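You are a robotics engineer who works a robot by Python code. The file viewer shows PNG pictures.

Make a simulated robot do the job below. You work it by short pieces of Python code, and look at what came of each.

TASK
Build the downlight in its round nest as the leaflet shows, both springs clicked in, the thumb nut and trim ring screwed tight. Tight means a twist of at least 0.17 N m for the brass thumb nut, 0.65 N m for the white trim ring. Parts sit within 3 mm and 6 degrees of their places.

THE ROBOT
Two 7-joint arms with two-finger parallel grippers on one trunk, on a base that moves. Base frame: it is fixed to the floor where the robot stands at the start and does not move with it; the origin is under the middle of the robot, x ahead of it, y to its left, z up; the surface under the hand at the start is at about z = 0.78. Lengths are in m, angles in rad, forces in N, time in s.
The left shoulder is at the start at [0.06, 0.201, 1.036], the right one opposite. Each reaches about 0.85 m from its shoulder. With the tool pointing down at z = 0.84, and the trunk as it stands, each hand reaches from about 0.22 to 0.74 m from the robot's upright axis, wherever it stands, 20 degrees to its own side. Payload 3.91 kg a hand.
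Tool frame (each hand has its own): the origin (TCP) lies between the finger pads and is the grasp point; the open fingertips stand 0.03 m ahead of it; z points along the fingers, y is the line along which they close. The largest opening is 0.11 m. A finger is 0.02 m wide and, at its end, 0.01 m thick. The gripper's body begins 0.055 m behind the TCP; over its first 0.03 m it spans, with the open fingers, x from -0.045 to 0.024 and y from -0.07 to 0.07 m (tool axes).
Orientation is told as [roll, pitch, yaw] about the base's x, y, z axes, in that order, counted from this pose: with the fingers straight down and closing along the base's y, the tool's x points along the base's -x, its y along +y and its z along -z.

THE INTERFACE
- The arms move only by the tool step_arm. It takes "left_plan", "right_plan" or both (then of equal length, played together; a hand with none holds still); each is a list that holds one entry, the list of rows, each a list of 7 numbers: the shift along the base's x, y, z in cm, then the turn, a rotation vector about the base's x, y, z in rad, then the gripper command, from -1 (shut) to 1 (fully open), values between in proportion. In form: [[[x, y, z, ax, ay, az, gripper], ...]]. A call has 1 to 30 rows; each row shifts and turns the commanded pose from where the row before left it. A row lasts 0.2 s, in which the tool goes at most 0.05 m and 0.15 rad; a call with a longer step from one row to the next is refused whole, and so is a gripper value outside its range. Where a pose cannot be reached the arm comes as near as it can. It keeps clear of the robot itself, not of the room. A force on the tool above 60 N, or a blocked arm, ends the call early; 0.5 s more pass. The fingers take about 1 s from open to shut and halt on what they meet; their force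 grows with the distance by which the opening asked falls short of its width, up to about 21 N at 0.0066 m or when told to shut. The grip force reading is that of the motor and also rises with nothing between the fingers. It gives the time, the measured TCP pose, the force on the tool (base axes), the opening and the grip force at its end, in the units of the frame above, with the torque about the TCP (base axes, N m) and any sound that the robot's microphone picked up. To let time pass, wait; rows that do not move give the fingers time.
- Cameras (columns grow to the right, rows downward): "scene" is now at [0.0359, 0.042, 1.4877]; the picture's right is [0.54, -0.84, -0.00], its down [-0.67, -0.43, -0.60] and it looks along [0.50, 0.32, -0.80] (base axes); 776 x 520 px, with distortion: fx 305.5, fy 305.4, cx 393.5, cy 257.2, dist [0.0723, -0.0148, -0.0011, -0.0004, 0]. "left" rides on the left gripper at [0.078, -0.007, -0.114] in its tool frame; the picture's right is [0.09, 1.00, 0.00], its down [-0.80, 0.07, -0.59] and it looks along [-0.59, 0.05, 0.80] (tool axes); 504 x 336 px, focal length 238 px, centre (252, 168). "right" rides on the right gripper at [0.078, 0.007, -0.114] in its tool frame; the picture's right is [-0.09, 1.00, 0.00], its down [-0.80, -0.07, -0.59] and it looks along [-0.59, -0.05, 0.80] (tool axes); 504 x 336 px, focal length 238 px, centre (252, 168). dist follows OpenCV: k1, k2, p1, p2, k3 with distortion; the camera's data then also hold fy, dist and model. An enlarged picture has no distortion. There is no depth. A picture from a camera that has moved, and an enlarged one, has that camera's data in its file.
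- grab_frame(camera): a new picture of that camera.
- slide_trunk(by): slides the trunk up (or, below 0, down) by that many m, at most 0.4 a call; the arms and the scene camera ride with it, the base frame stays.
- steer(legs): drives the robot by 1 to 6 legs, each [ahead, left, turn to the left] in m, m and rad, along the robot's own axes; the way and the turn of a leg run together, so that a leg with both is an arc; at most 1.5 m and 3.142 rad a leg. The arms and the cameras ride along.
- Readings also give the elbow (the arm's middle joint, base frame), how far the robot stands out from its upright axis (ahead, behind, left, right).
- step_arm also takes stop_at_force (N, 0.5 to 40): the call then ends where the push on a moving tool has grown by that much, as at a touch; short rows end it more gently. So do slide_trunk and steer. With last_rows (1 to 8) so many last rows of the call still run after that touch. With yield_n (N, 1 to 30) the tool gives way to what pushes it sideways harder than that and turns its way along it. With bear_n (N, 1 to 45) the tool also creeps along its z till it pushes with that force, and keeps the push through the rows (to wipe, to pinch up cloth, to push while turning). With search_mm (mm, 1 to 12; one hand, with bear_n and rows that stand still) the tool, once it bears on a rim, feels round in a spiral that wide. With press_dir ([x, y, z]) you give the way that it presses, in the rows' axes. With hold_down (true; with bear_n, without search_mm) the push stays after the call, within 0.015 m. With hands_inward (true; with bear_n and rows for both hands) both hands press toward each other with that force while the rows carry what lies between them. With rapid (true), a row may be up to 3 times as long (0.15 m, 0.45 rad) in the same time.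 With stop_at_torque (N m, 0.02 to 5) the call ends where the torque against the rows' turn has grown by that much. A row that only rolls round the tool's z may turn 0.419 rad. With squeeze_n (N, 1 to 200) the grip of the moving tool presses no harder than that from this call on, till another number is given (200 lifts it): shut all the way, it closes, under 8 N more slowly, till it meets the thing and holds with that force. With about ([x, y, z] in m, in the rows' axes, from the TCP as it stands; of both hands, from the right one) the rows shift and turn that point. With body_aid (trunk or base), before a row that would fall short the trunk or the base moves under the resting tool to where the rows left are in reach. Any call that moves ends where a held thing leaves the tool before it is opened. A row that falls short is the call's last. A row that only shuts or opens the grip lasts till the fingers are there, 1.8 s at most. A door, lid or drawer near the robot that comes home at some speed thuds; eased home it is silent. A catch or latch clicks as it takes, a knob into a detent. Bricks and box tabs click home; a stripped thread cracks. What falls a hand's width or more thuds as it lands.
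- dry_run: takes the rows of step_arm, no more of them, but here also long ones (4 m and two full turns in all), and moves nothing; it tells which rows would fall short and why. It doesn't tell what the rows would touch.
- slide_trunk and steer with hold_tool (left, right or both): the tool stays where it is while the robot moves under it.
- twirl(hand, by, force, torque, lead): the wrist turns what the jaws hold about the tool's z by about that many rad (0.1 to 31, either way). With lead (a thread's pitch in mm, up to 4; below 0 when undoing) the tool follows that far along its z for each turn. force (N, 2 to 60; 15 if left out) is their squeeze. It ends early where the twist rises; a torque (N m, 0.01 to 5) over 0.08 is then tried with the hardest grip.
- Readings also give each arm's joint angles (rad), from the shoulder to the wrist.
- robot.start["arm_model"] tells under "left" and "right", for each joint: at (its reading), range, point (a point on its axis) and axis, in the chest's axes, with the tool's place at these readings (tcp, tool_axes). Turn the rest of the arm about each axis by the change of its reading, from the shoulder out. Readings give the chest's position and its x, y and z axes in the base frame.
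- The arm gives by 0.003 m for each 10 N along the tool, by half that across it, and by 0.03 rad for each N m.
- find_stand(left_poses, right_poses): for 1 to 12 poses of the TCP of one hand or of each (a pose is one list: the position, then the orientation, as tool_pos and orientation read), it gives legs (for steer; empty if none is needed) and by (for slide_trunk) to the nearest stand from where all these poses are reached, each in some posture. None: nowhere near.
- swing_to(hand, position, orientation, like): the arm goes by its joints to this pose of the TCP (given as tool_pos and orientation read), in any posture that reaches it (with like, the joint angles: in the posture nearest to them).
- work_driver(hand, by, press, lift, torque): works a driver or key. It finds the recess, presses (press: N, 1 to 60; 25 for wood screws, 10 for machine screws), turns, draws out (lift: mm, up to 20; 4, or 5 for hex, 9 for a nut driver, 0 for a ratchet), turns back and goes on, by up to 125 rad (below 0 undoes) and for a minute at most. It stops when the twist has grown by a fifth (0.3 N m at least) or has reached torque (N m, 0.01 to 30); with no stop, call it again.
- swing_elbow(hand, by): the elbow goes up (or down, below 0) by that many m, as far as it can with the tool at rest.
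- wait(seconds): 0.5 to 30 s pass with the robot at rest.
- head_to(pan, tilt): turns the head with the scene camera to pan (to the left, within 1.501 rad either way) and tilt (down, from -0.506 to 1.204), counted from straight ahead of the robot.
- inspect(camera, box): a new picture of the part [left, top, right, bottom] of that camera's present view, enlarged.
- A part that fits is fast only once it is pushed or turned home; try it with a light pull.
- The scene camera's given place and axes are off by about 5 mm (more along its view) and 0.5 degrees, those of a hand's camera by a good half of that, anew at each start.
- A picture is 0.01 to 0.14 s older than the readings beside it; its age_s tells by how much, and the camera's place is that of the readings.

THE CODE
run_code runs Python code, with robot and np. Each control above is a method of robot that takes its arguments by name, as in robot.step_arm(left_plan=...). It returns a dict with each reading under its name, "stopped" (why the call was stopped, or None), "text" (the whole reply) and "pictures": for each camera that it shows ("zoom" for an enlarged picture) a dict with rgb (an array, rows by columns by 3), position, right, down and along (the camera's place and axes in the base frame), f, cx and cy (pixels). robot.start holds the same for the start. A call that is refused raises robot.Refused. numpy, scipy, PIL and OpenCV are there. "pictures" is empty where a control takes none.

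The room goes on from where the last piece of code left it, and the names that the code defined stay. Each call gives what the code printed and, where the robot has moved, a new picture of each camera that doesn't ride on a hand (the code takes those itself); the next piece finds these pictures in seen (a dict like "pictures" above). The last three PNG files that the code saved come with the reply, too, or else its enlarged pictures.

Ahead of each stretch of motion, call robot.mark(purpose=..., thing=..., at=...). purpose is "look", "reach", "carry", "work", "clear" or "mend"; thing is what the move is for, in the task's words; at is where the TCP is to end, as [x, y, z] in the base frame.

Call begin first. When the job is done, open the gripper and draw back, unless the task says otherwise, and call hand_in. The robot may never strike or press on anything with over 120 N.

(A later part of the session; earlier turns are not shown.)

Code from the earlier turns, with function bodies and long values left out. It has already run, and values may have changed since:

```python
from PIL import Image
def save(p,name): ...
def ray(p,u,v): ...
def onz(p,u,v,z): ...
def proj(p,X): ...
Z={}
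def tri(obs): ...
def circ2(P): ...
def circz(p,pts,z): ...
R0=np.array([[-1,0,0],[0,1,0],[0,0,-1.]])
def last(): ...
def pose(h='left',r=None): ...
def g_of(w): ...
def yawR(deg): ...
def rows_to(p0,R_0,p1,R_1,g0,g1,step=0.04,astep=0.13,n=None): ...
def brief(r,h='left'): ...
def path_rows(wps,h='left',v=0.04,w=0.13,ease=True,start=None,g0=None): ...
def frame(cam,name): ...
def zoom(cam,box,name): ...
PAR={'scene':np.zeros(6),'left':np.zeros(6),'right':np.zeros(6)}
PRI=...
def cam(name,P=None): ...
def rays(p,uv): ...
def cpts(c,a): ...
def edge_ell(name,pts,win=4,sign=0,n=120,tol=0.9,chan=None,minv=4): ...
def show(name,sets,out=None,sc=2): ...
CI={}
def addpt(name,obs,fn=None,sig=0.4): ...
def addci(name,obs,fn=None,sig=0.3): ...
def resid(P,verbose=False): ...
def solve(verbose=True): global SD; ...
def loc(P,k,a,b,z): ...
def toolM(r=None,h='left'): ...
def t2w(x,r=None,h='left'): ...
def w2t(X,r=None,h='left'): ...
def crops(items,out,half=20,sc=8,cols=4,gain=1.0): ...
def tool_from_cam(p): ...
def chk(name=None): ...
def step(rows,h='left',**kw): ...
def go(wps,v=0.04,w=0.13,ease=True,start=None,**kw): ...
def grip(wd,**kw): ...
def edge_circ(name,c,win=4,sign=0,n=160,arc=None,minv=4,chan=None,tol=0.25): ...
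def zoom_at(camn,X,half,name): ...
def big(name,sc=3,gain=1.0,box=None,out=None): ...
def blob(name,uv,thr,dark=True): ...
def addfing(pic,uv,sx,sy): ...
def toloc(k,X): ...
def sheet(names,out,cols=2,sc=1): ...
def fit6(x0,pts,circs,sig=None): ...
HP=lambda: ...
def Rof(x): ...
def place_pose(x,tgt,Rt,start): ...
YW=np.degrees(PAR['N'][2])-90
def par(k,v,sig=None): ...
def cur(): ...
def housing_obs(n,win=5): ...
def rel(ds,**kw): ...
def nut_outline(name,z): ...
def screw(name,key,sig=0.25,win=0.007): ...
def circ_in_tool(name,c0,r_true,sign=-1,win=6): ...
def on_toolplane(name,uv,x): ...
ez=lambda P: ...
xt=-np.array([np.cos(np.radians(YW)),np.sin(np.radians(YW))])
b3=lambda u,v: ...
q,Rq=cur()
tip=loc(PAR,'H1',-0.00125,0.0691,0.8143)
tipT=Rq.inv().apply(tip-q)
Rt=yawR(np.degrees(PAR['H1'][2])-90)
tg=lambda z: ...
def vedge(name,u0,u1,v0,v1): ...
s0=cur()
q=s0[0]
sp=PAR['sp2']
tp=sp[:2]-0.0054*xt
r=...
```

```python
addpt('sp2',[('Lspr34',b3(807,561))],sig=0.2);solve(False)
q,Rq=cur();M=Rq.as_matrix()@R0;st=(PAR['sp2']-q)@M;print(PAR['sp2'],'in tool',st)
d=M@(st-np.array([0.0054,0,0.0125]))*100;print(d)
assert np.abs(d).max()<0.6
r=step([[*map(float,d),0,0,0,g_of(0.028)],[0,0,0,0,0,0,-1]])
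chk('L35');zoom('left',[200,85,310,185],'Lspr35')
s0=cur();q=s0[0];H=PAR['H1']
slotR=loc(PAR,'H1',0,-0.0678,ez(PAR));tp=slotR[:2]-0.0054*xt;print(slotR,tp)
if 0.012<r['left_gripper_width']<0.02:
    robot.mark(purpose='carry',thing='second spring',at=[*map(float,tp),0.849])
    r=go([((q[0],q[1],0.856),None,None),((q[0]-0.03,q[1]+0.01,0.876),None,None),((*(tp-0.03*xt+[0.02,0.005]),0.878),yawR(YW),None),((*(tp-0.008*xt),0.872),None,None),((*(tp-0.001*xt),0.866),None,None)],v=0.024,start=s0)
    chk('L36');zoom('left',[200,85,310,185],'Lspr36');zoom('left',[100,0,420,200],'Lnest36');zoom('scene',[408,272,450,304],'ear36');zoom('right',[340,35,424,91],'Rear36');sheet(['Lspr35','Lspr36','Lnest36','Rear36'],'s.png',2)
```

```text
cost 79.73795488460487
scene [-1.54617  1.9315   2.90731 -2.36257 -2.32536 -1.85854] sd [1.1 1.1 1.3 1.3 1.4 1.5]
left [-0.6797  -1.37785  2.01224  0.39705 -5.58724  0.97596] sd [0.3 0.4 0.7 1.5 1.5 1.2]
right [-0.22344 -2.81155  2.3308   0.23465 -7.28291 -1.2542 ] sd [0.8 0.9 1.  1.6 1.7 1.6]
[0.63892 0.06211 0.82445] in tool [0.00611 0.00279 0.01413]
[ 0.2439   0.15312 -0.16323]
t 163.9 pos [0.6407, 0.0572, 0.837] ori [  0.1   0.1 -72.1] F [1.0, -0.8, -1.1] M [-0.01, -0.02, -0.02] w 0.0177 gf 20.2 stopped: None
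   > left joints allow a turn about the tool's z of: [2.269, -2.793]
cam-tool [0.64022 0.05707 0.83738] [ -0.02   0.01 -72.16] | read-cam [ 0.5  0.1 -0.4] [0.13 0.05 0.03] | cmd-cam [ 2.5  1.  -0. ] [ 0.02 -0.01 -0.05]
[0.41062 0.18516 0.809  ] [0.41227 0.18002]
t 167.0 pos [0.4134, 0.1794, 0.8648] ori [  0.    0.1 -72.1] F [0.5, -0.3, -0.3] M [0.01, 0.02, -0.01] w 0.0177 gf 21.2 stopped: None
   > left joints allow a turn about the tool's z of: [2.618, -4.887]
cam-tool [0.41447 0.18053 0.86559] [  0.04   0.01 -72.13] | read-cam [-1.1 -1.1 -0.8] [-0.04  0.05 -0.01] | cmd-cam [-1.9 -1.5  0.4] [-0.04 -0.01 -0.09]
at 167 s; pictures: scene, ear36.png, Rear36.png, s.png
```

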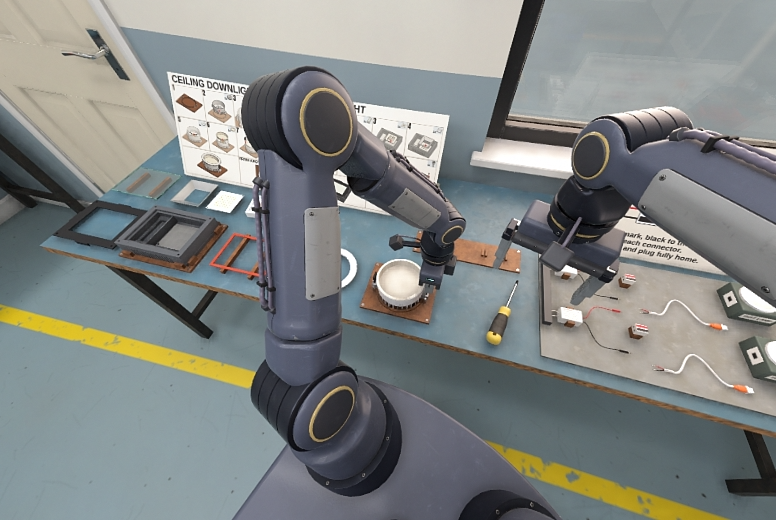

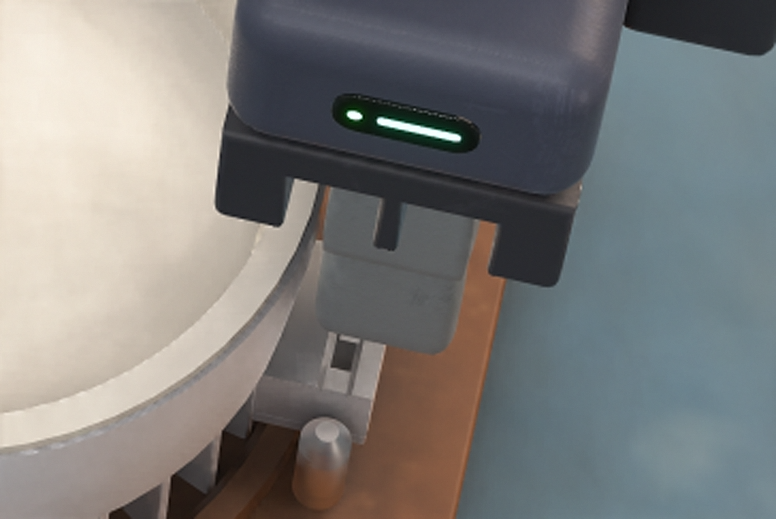

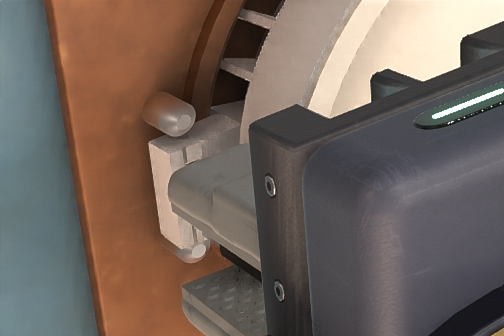

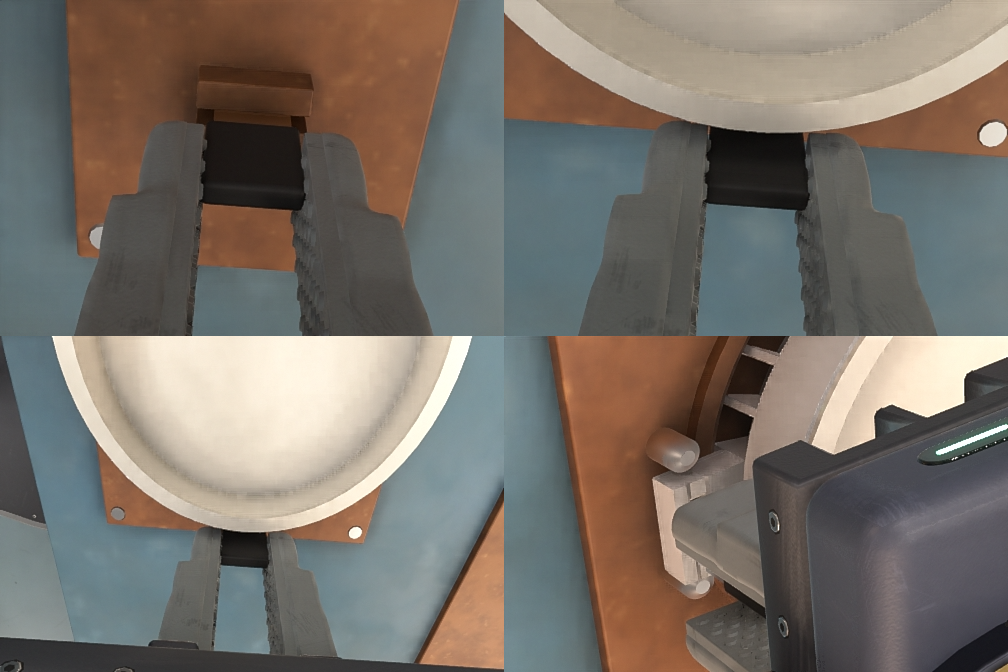

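```python
zoom('scene',[365,255,440,315],'nest36')
screw('Lnest36','sNR');screw('Lspr36','sFR');screw('nest36','sNL');screw('nest36','sFL');screw('nest34','sFR')
par('D2',[*PAR['H1'][:2],0.8446])
addci('D2o',[],lambda P:[*P['D2'],P['D0'][3]]);addci('D2i',[],lambda P:[*P['D2'],P['D0'][4]])
for n in ('Lnest36','nest36','nest34'):
    for k,sg in (('D2o',-1),('D2i',1)):
        e,c=edge_circ(n,CI[k][0](PAR),5,sg);print(n,k,len(e),c)
        if k=='D2i' or n[0]=='L': addci(k,[(n,e)])
addpt('pNR',[('ear36',(327,431)),('Rear36',(183,122)),('nest34',(583.5,377))],sig=0.25);addpt('pFR',[('Rear36',(199,251)),('nest34',(607,276.5))],sig=0.25)
solve(False);q,Rq=cur();print(q,Rq.as_euler('xyz',degrees=True),PAR['D2'],PAR['H1'])
cs=[loc(PAR,'H1',a*PAR['ear'][0],-PAR['ear'][1],ez(PAR)) for a in(-1,1)]+[loc(PAR,'H1',a,-b,ez(PAR)-0.001) for a in (-0.0082,0.0082) for b in (0.066,0.0697)]
topT=on_toolplane
o,d=rays(cam('Lspr36'),[(253.5,196.5)]);M=Rq.as_matrix()@R0;o=(o-q)@M;d=d[0]@M;top=o+d*(0.0127-o[2])/d[2];print('top in tool',top)
tipW=q+M@[top[0],0,0.0509];print('tip local',toloc('H1',tipW))
show('ear36',[proj(cam('ear36'),cs)-.5,proj(cam('ear36'),[tipW+M@[sx*0.0014,-0.008,0] for sx in(-1,1)])-.5],sc=2)
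show('nest34',[proj(cam('nest34'),cs)-.5],sc=4);Image.open('nest34_o.png').crop((2100,1000,2700,1700)).save('nest34_o.png')
big('Lspr35',4,1.8,box=(150,50,350,230))
```

```text
Lnest36 sNR [ 0.65331 -0.0331 ] 0.0034565224848416894 40
Lspr36 sFR [0.76398 0.19712] 0.0035102690198640795 31
nest36 sNL [0.19152 0.18933] 0.0034496361797107 38
nest36 sFL [0.04337 0.08137] 0.0034672305867965696 35
nest34 sFR [ 0.12494 -0.07734] 0.0034481162107687247 40
Lnest36 D2o 81 [0.39056 0.25059 0.8446  0.06067]
Lnest36 D2i 73 [0.39055 0.25062 0.8446  0.05502]
nest36 D2o 138 [0.39015 0.25061 0.8446  0.06034]
nest36 D2i 135 [0.39014 0.25058 0.8446  0.05477]
nest34 D2o 39 [0.39027 0.25069 0.8446  0.06049]
nest34 D2i 45 [0.39011 0.25013 0.8446  0.0544 ]
cost 84.25206772658666
scene [-1.44136  1.8701   2.98025 -2.37937 -2.42707 -1.94384] sd [1.1 1.1 1.3 1.3 1.3 1.4]
left [-0.7002  -1.4168   2.03171  0.17162 -5.50352  0.98032] sd [0.3 0.4 0.7 1.4 1.4 1.2]
right [-0.13021 -2.58435  2.47973  0.07519 -6.96322 -1.13401] sd [0.8 0.9 1.  1.6 1.7 1.6]
[0.41388 0.18037 0.86533] [  0.01875   0.00474 -72.14642] [0.38994 0.25043 0.84494] [0.3898  0.24967 0.31377]
top in tool [0.00483 0.00011 0.0127 ]
tip local [ 0.00154 -0.06851  0.81443]
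at 167 s; pictures: ear36_o.png, nest34_o.png, Lspr35_b.png
```

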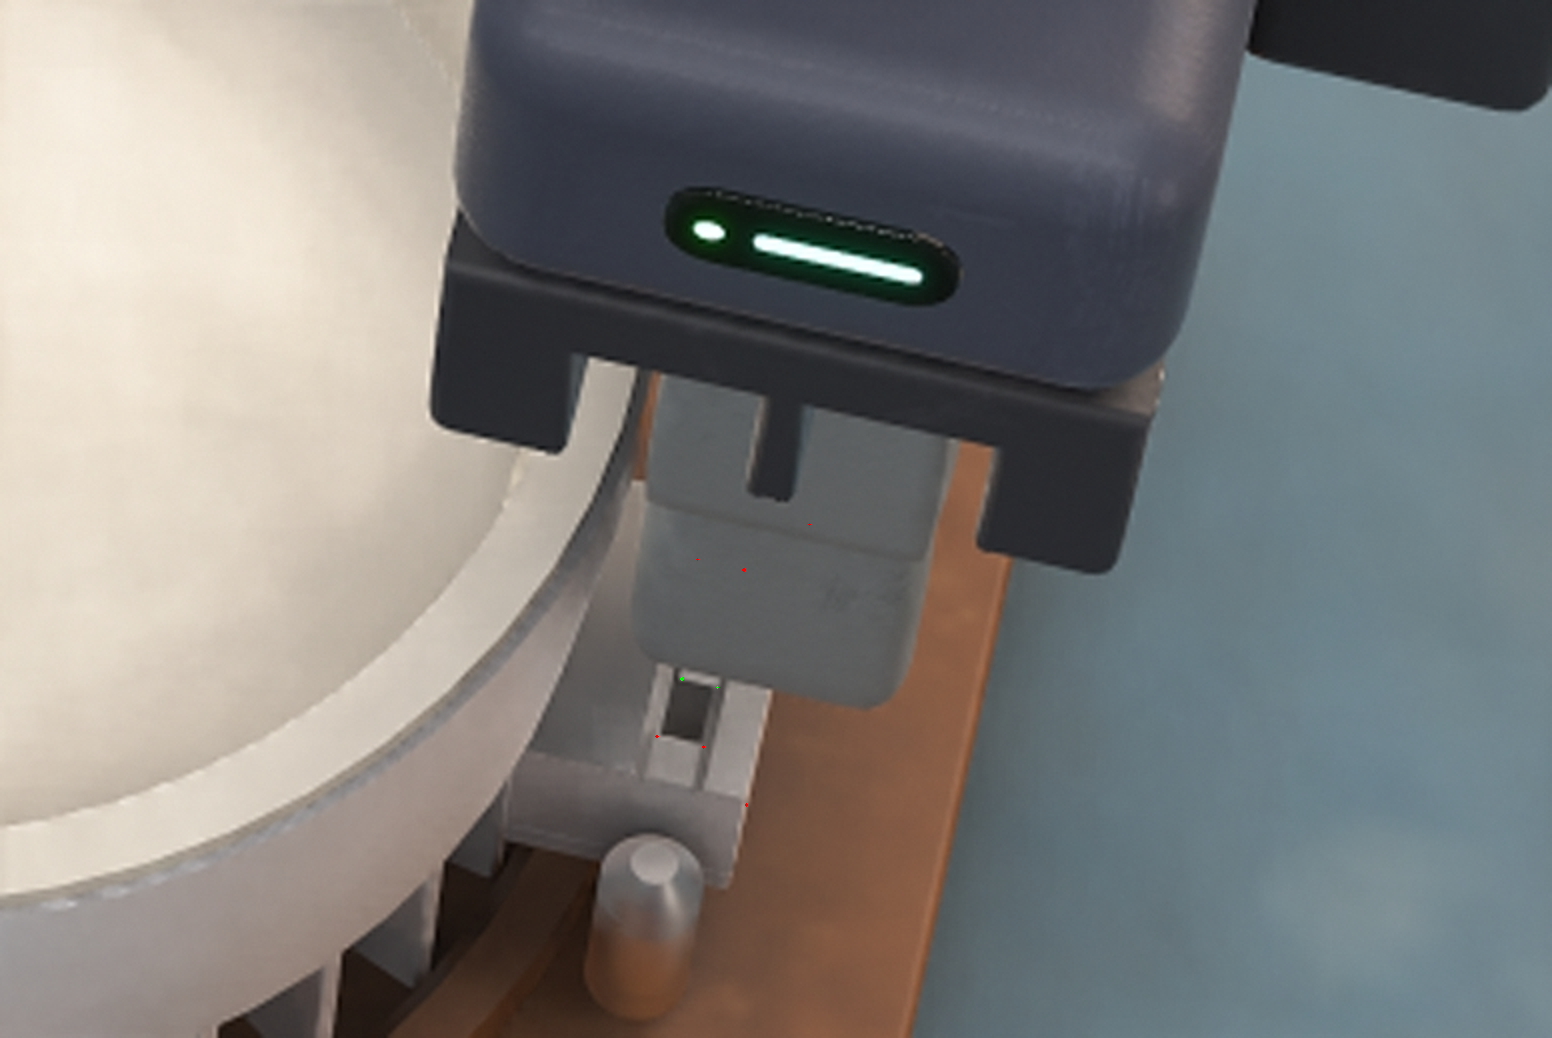

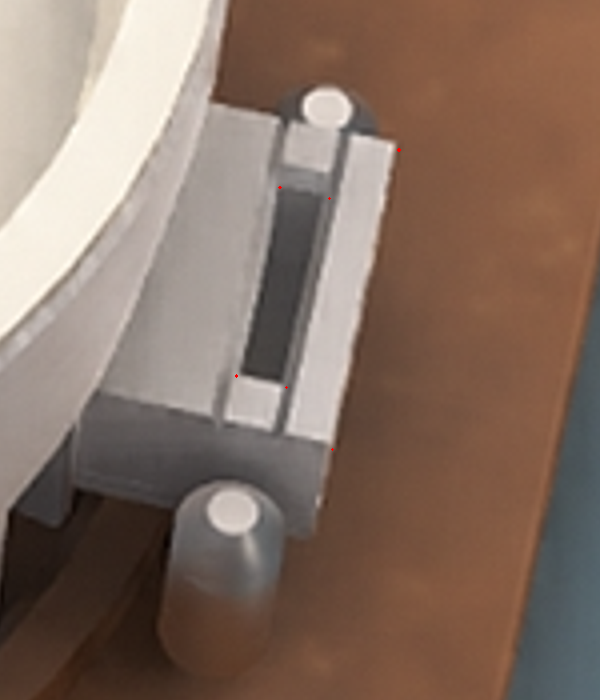

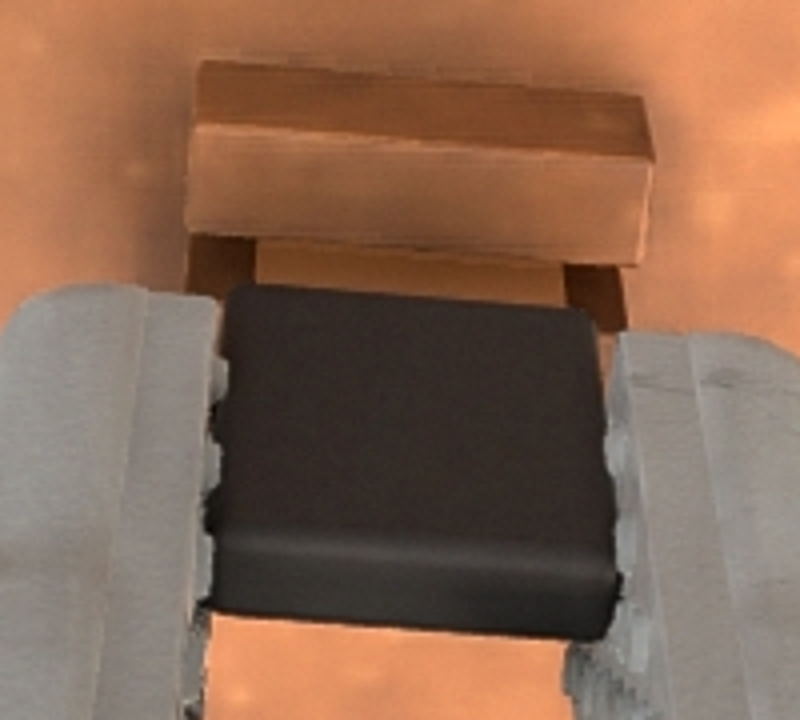

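```python
q,Rq=cur();tipT=Rq.inv().apply(tipW-q);Rt=Rq
tg=lambda z:loc(PAR,'H1',0.0005,-0.0679,z)-Rt.apply(tipT)
robot.mark(purpose='work',thing='second spring',at=[*map(float,tg(0.7985))])
r=go([(tg(0.812),Rt,None),(tg(0.794),None,None)],v=0.002,w=0.005,start=(q,Rq),stop_at_force=8)
chk('L37');zoom('left',[200,85,310,185],'Lspr37');zoom('scene',[408,272,450,304],'ear37')
```

```text
t 170.0 pos [0.4137, 0.1794, 0.8487] ori [  0.1   0.1 -72.1] F [0.7, 0.2, -0.5] M [0.02, 0.02, 0.02] w 0.0177 gf 20.6 stopped: stopped in row 12 (left hand): the force on the tool changed by as much as was asked; the commanded pose now lies on the row's line, as far along as the tool got
   > left joints allow a turn about the tool's z of: [2.618, -4.887]
   > heard: snap
   > stopped in row 12 (left hand): the force on the tool changed by as much as was asked; the commanded pose now lies on the row's line, as far along as the tool got
cam-tool [0.41293 0.17897 0.84862] [  0.1    0.07 -72.14] | read-cam [0.8 0.4 0.1] [ 0.02 -0.01  0.01] | cmd-cam [-0.2  1.7 -3.7] [-0.08 -0.07 -0.01]
at 170 s; pictures: scene, L37.png, Lspr37.png, ear37.png
```

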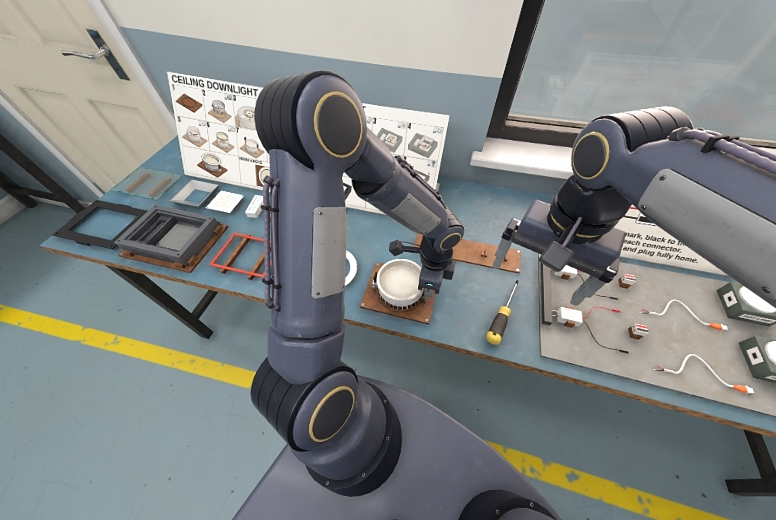

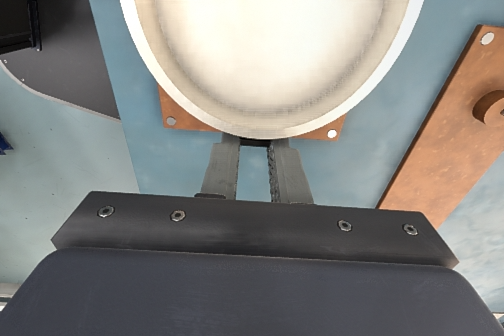

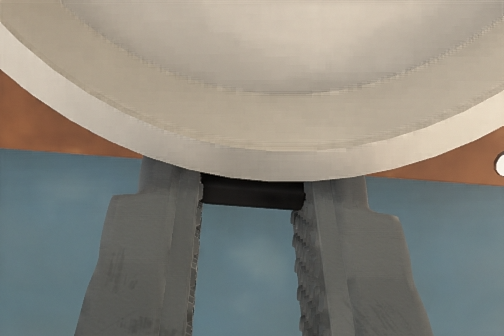

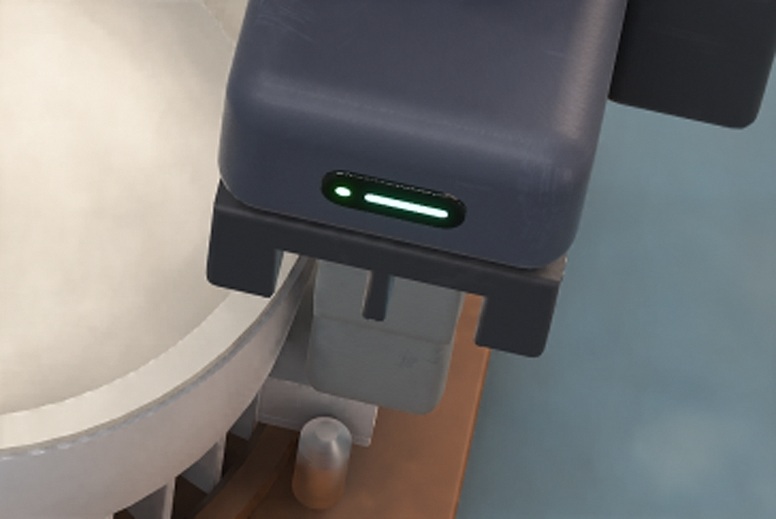

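```python
r=step([[0,0,0.1,0,0,0,-1]]*2,stop_at_force=2.5)
chk();zoom('left',[200,85,310,185],'Lspr38');zoom('scene',[408,272,450,304],'ear38')
print([vedge(n,250,260,165,195) for n in ('Lspr37','Lspr38')],[vedge(n,40,50,140,175) for n in ('Lspr37','Lspr38')])
sheet(['ear37','ear38'],'s.png',2)
big('L24',5,1.0,box=(0,0,170,200));
for n in ('L22','L23','L24'):
    e,c=edge_circ(n,PAR['T0'][:4],3,-1);print(n,c,len(e))
```

```text
t 170.8 pos [0.4132, 0.1792, 0.8503] ori [  0.   -0.2 -72.1] F [-0.4, 0.6, -1.9] M [-0.05, -0.04, -0.03] w 0.0177 gf 20.8 stopped: None
   > left joints allow a turn about the tool's z of: [2.618, -4.887]
cam-tool [0.41275 0.1802  0.84988] [  0.02  -0.21 -72.14] | read-cam [ 0.4 -1.   0.4] [-0.02 -0.02  0.01] | cmd-cam [-0.1  0.4 -3. ] [-0.    0.21 -0.  ]
[np.float64(179.835843373494), np.float64(178.8319587628866)] [np.float64(151.24468085106383), np.float64(149.18690095846645)]
L22 [0.34365 0.45189 0.79229 0.07346] 41
L23 [0.34461 0.4527  0.79229 0.0722 ] 40
L24 [0.3444  0.45205 0.79229 0.0717 ] 63
at 171 s; pictures: scene, ear38.png, s.png, L24_b.png
```

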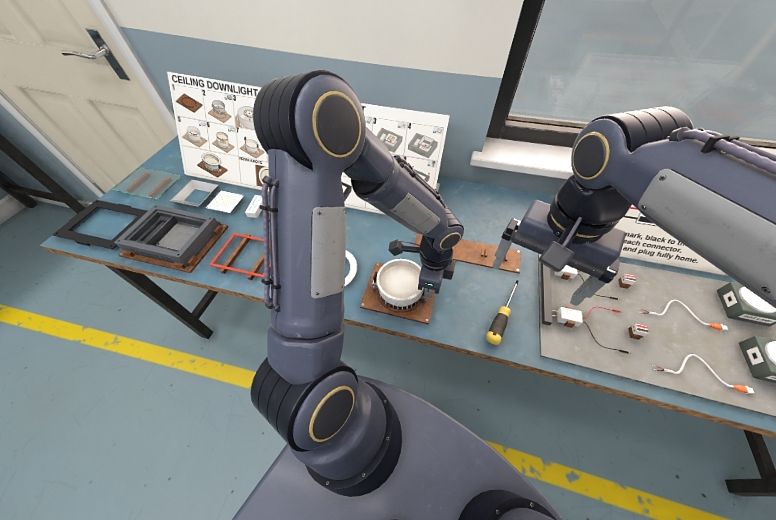

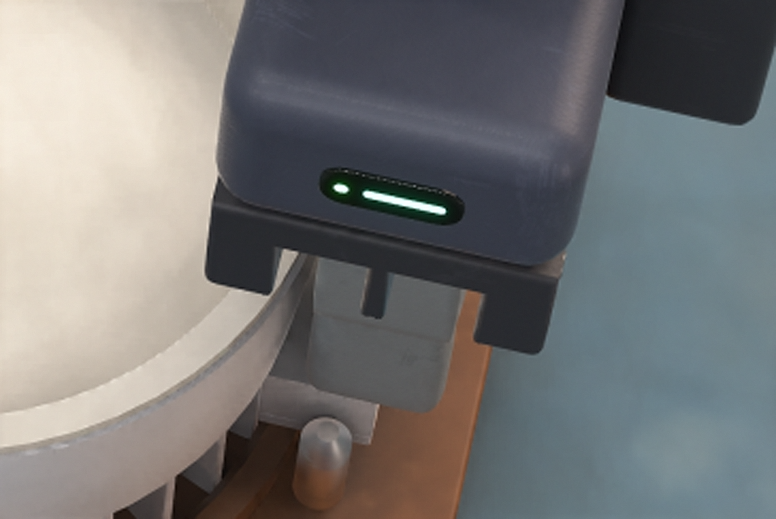

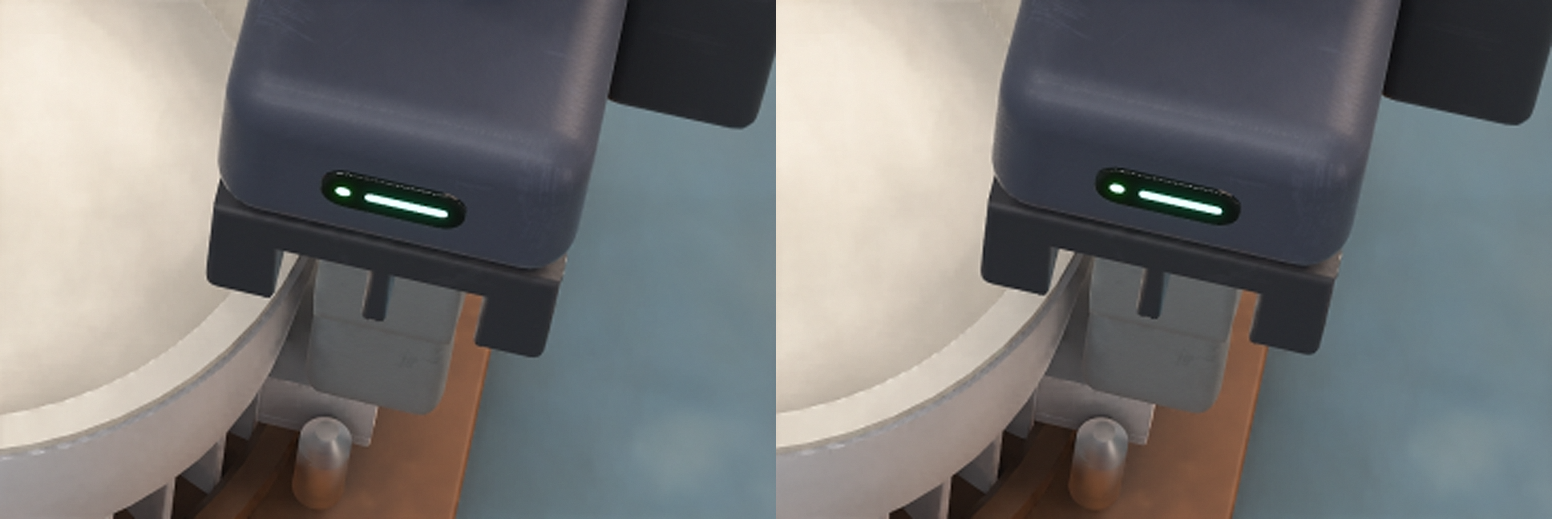

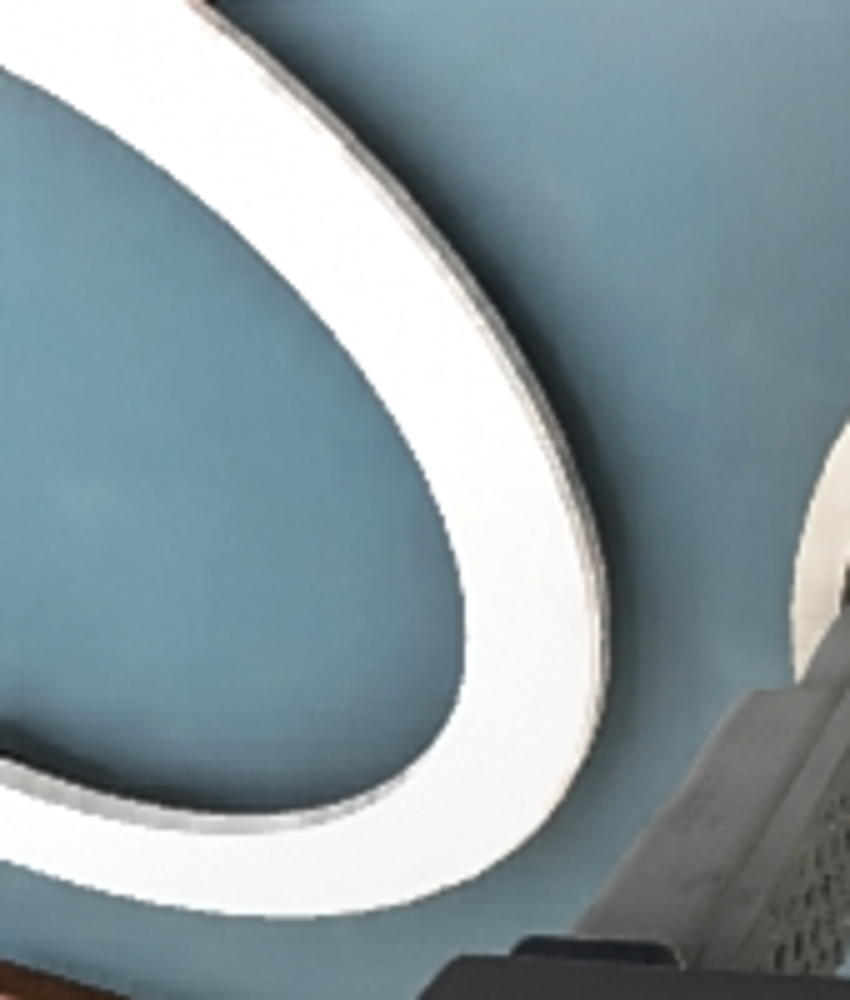

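```python
robot.mark(purpose='clear',thing='second spring',at=[0.413,0.178,0.89])
r=step([[0,0,-0.12,0,0,0,-1],[0,0,0,0,0,0,g_of(0.032)]])
s0=cur();q=s0[0];T=PAR['T0'];tp=T[:2]+[0,0.001]
robot.mark(purpose='reach',thing='white trim ring',at=[*map(float,tp),0.819])
wps=[((q[0]+0.0005,q[1]-0.002,0.86),None,None),((q[0],q[1]-0.002,0.884),None,None),((q[0]-0.007,q[1]+0.025,0.895),yawR(YW+10),0.04),((tp[0]+0.015,tp[1]-0.06,0.889),yawR(20),0.076),((*tp,0.85),yawR(40),None),((*tp,0.827),None,None)]
rows=path_rows(wps,v=0.028,w=0.14,start=s0);print(len(rows),robot.dry_run(left_plan=[rows])['text'])
r=go(wps,v=0.028,w=0.14,start=s0)
chk('L39');zoom('left',[110,10,400,210],'Lring39');zoom('scene',[365,255,440,315],'nest39');zoom('right',[345,0,495,100],'Rnest39');big('Lring39',3,0.9)
```

```text
t 171.6 pos [0.4127, 0.1794, 0.85] ori [  0.   -0.2 -72.1] F [-0.7, -0.4, -0.1] M [0.0, -0.03, -0.01] w 0.0323 gf 0.1 stopped: None
   > left joints allow a turn about the tool's z of: [2.618, -4.887]
18 every row is in reach
t 175.6 pos [0.3425, 0.4506, 0.8262] ori [ 0.1  0.3 40.2] F [-0.8, -0.1, 0.5] M [0.02, 0.02, -0.01] w 0.0761 gf 0.1 stopped: None
   > left joints allow a turn about the tool's z of: [3.665, -4.014]
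cam-tool [0.34216 0.4501  0.82637] [ 0.06  0.32 40.21] | read-cam [ 0.3  0.5 -0.2] [0.06 0.02 0.01] | cmd-cam [ 1.6 -0.9  0.6] [-0.06 -0.32 -0.21]
at 176 s; pictures: scene, nest39.png, Rnest39.png, Lring39_b.png
```

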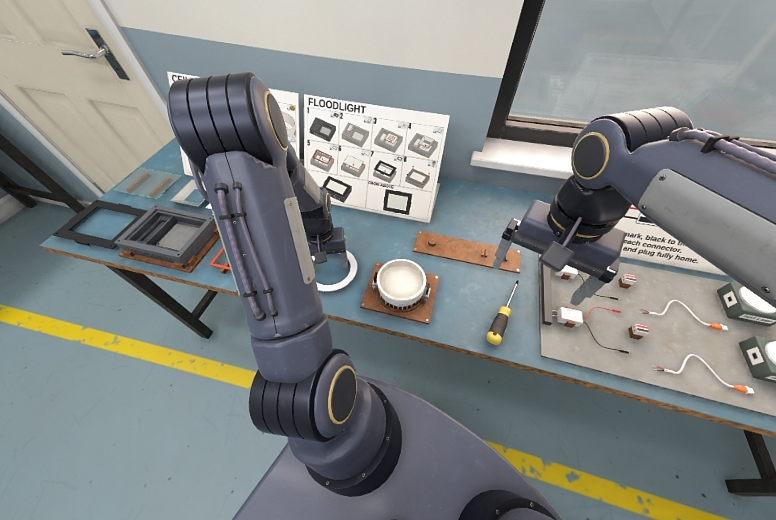

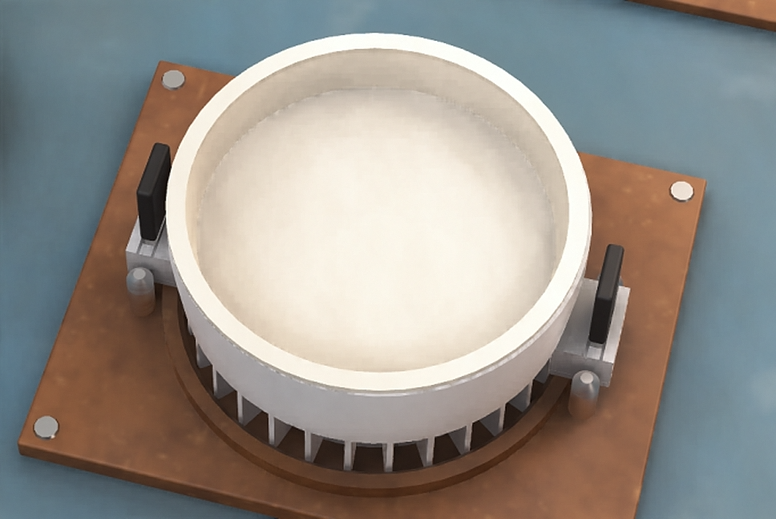

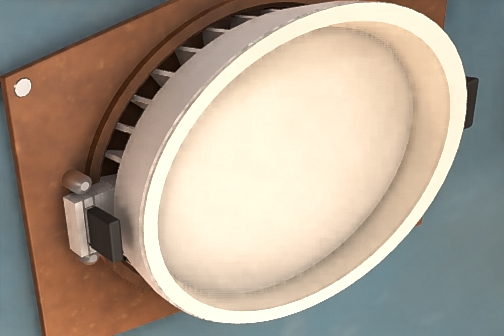

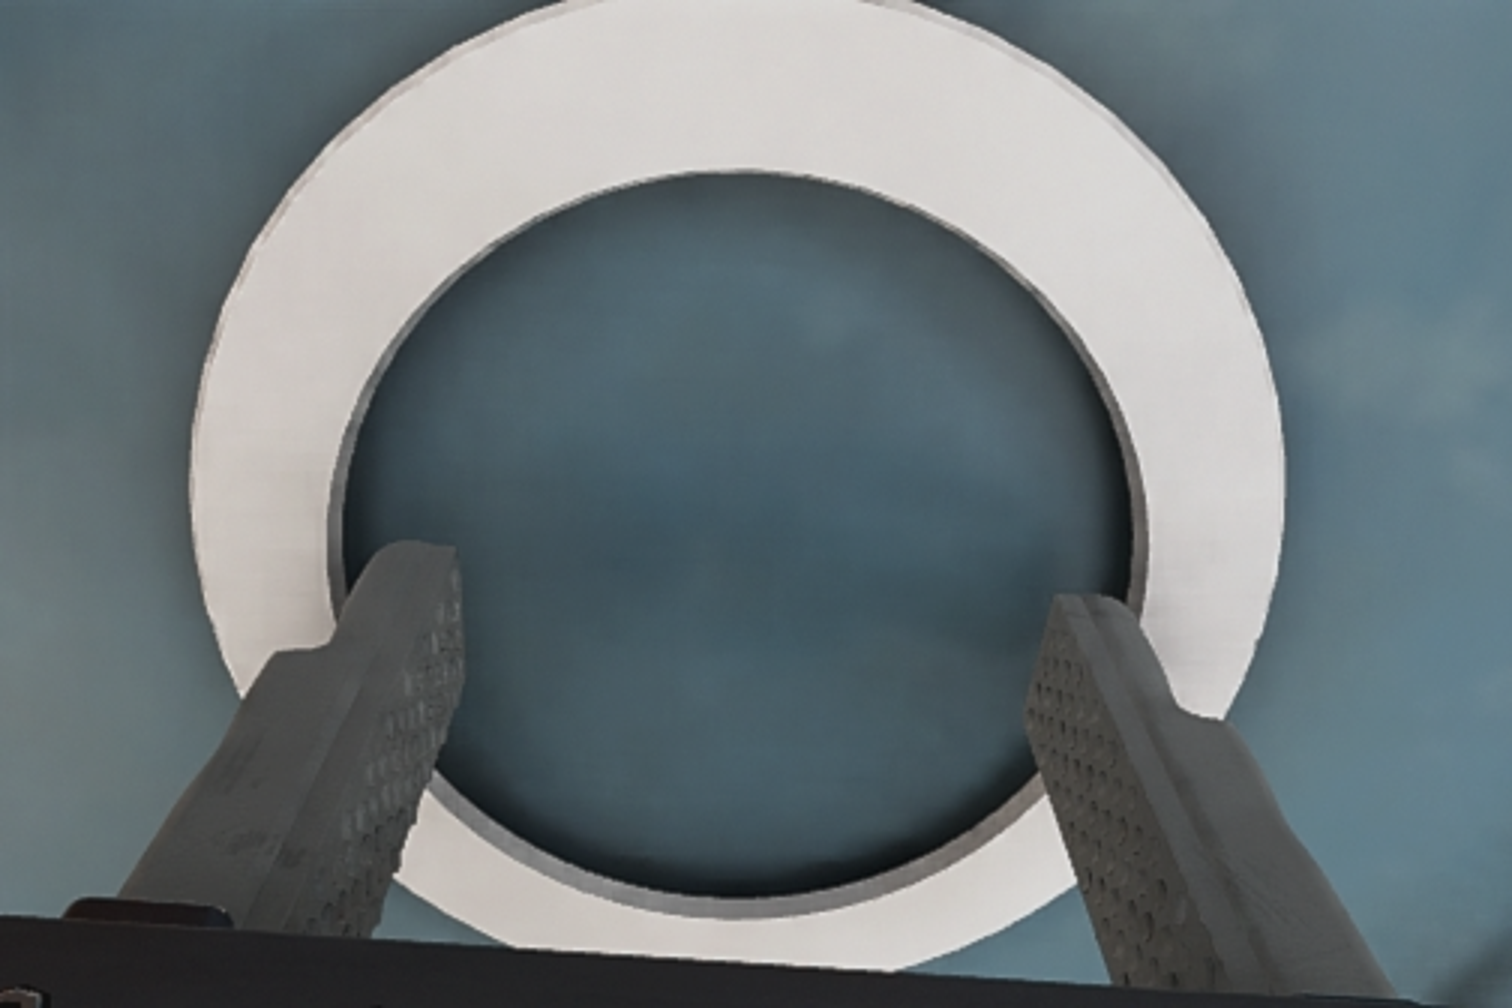

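```python
zoom('scene',[295,240,370,300],'ring39');big('L39',2)
CI['To'][1].clear();CI['Ti'][1].clear()
PRI['T0']=(PAR['T0'].copy(),np.array([.05,.05,.05,.001,.05]))
es={}
for n,arc in (('Lring39',None),('ring39',None),('rings0',(150,330)),('Lrings0',(170,320)),('L24',(-30,120))):
    e,c=edge_circ(n,PAR['T0'][[0,1,2,4]],6 if n!='L24' else 4,1,arc=arc,minv=15);print(n,len(e),c);es[n]=e
    if n!='L24':addci('Ti',[(n,e)],sig=0.2)
screw('nest39','sNL');screw('nest39','sFL');screw('nest39','sFR')
solve(False);T=PAR['T0'];print(T,SD['T0']);q,Rq=cur();M=Rq.as_matrix()@R0;print(q,'in tool',(T[:3]-q)@M)
for dz in (0.003,0.004,0.005,0.006): print(dz,[np.linalg.norm(onz(cam('Lring39'),(u+.5)/3,(v+.5)/3,T[2]-dz)[:2]-T[:2]).round(4) for u,v in [(735,897),(343,530),(1133,530),(560,853),(920,853)]])
show('Lring39',[es['Lring39']],sc=3)
par('D3',PAR['D2'])
for n in ('nest39','Rnest39'):
    for k,sg in (('D2o',-1),('D2i',1)):
        e,c=edge_circ(n,CI[k][0](PAR),5,sg);print(n,k,len(e),c)
del PAR['D3']
```

```text
Lring39 130 [0.34314 0.44812 0.79229 0.05481]
ring39 79 [0.34385 0.44834 0.79229 0.05515]
rings0 135 [0.34368 0.44815 0.79229 0.05486]
Lrings0 158 [0.34386 0.44819 0.79229 0.0545 ]
L24 109 [0.34412 0.45148 0.79229 0.05414]
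nest39 sNL [0.16979 0.17879] 0.0034440772671696573 38
nest39 sFL [0.00941 0.14193] 0.0034849421927522135 34
nest39 sFR [ 0.13654 -0.04225] 0.0034429500187037865 40
cost 88.92826763096903
scene [-1.24361  1.705    2.92637 -2.74352 -2.5937  -2.02963] sd [1.  1.  1.2 1.2 1.3 1.3]
left [-0.7571  -1.46385  2.21228 -0.00217 -5.26809  0.77891] sd [0.3 0.4 0.7 1.4 1.4 1.2]
right [-0.22052 -2.52383  2.59443  0.21045 -6.89908 -1.44273] sd [0.8 0.9 1.  1.5 1.7 1.6]
[0.34429 0.44901 0.79085 0.07255 0.05516] [0.00043 0.00048 0.00107 0.001   0.00014]
[0.34283 0.45056 0.82606] in tool [-0.0003  -0.00216  0.0352 ]
0.003 [np.float64(0.053), np.float64(0.0538), np.float64(0.0541), np.float64(0.0522), np.float64(0.0525)]
0.004 [np.float64(0.0538), np.float64(0.0541), np.float64(0.0543), np.float64(0.0529), np.float64(0.0533)]
0.005 [np.float64(0.0547), np.float64(0.0543), np.float64(0.0546), np.float64(0.0537), np.float64(0.0541)]
0.006 [np.float64(0.0556), np.float64(0.0546), np.float64(0.0548), np.float64(0.0545), np.float64(0.0548)]
nest39 D2o 148 [0.39004 0.24963 0.8449  0.0603 ]
nest39 D2i 160 [0.39002 0.24961 0.8449  0.05473]
Rnest39 D2o 141 [0.38792 0.24806 0.8449  0.06016]
Rnest39 D2i 160 [0.38789 0.24804 0.8449  0.0545 ]
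at 176 s; pictures: ring39.png, L39_b.png, Lring39_o.png
```

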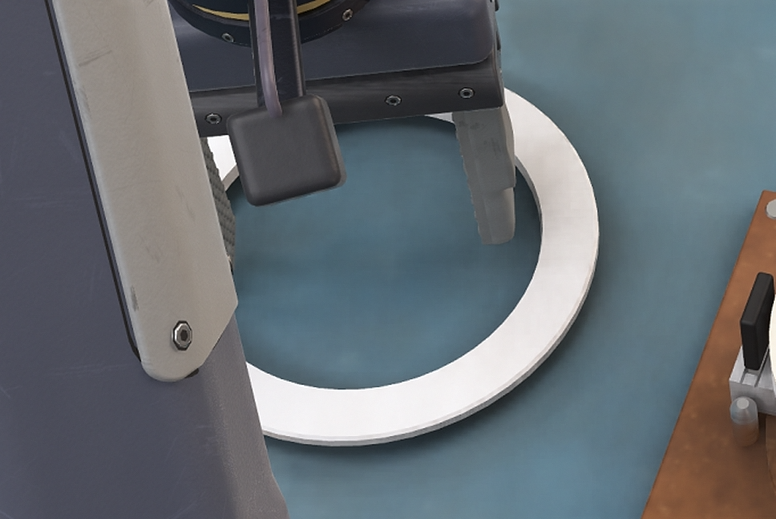

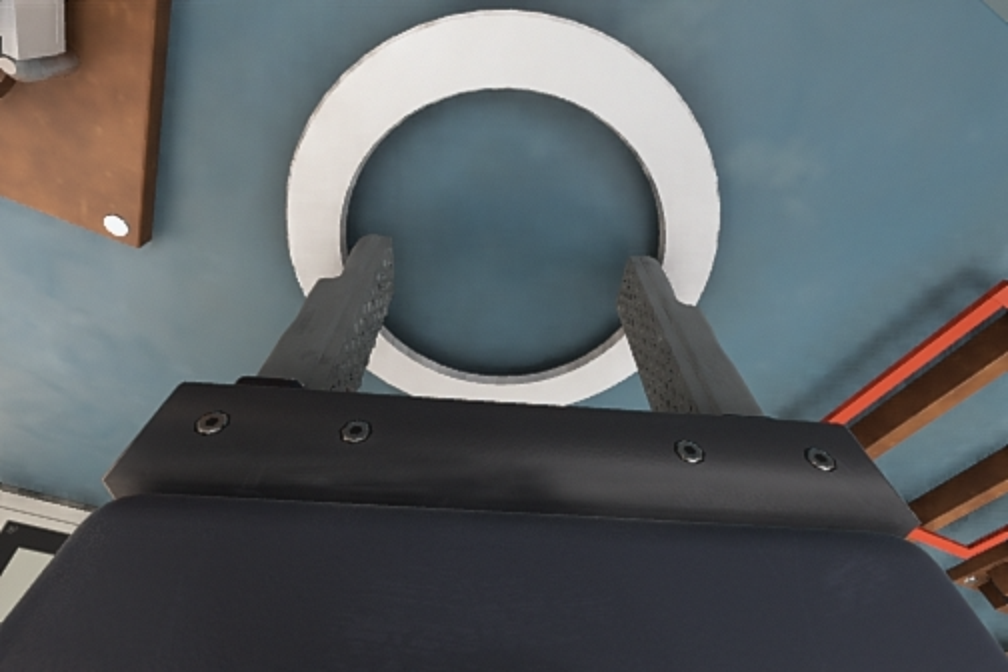

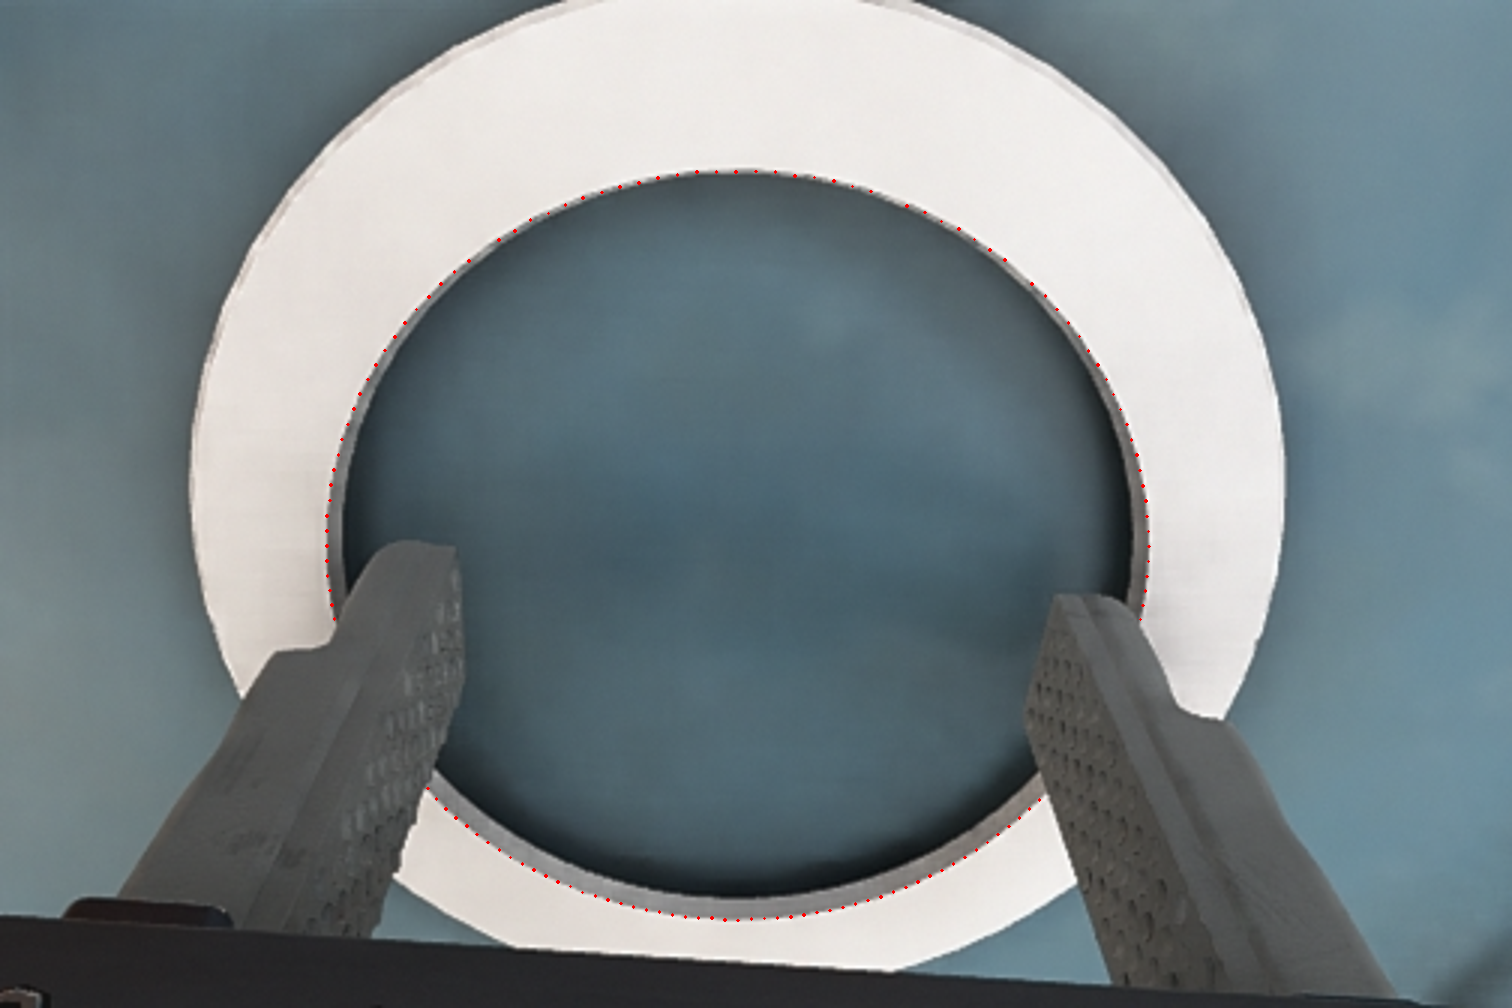

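```python
zoom('left',[210,160,294,216],'Lrin_far');zoom('left',[130,80,214,136],'Lrin_side');zoom('left',[210,0,294,56],'Lrin_near')
sheet(['Lrin_far','Lrin_side','Lrin_near'],'s.png',3)
for n,sl in (('Lrin_far',(slice(150,215),slice(240,246))),('Lrin_near',(slice(250,290),slice(250,256)))):
    print(n,Z[n]['rgb'][sl].mean((1,2)).round().astype(int))
print(Z['Lrin_side']['rgb'][180:184,230:280].mean((0,2)).round().astype(int))
screw('Rnest39','sNR');zoom('right',[425,75,504,150],'Rtr39');screw('Rtr39','tNL')
par('D3',PAR['D2']);addci('D3i',[],lambda P:[*P['D3'],P['D0'][4]])
for n in ('nest39','Rnest39'):
    e,c=edge_circ(n,CI['D3i'][0](PAR),7,1);addci('D3i',[(n,e)])
solve(False);print(PAR['D2'],PAR['D3'],PAR['H1'])
```

```text
Lrin_far [ 34  33  32  31  31  31  30  30  29  29  28  28  27  27  26  25  25  24  21  24  82 147 138 134 139 138 138 138 139 139 139 139 139 139 139 140 139 139 139
 139 139 139 139 136 138 218 226 223 224 224 224 225 226 226 227 226 226 227 226 226 226 226 226 226 226]
Lrin_near [212 212 212 212 212 212 212 213 213 216 221 146 138 142 145 139  76  72  75  76  76  76  76  77  77  78  77  77  77  78  78  78  77  79  78  79  80  80  80
  81]
[187 186 186 186 186 185 185 182 183 186 168 101 101 102 100 101 102 103 104 104 105 104 102 103 103 103 105 107  72  38  38  40  40  41  41  41  41  41  41
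  41  42  42  43  43  44  45  46  46  47  48]
Rnest39 sNR [-2.11252 -1.28191] 0.003495182286317486 38
Rtr39 tNL [-2.98105 -1.92021] 0.0034755739388133036 40
cost 91.4298975473488
scene [-1.23521  1.7122   2.92983 -2.73447 -2.60645 -2.05614] sd [1.  1.  1.2 1.2 1.3 1.3]
left [-0.75794 -1.46254  2.20759  0.00012 -5.26301  0.77192] sd [0.3 0.4 0.7 1.4 1.4 1.2]
right [-0.20479 -2.48138  2.61538 -0.13616 -6.68477 -1.18732] sd [0.7 0.9 0.9 1.5 1.6 1.5]
[0.3899  0.25032 0.8449 ] [0.39005 0.24963 0.84486] [0.3898  0.24957 0.31453]
at 176 s; pictures: Lrin_near.png, s.png, Rtr39.png
```

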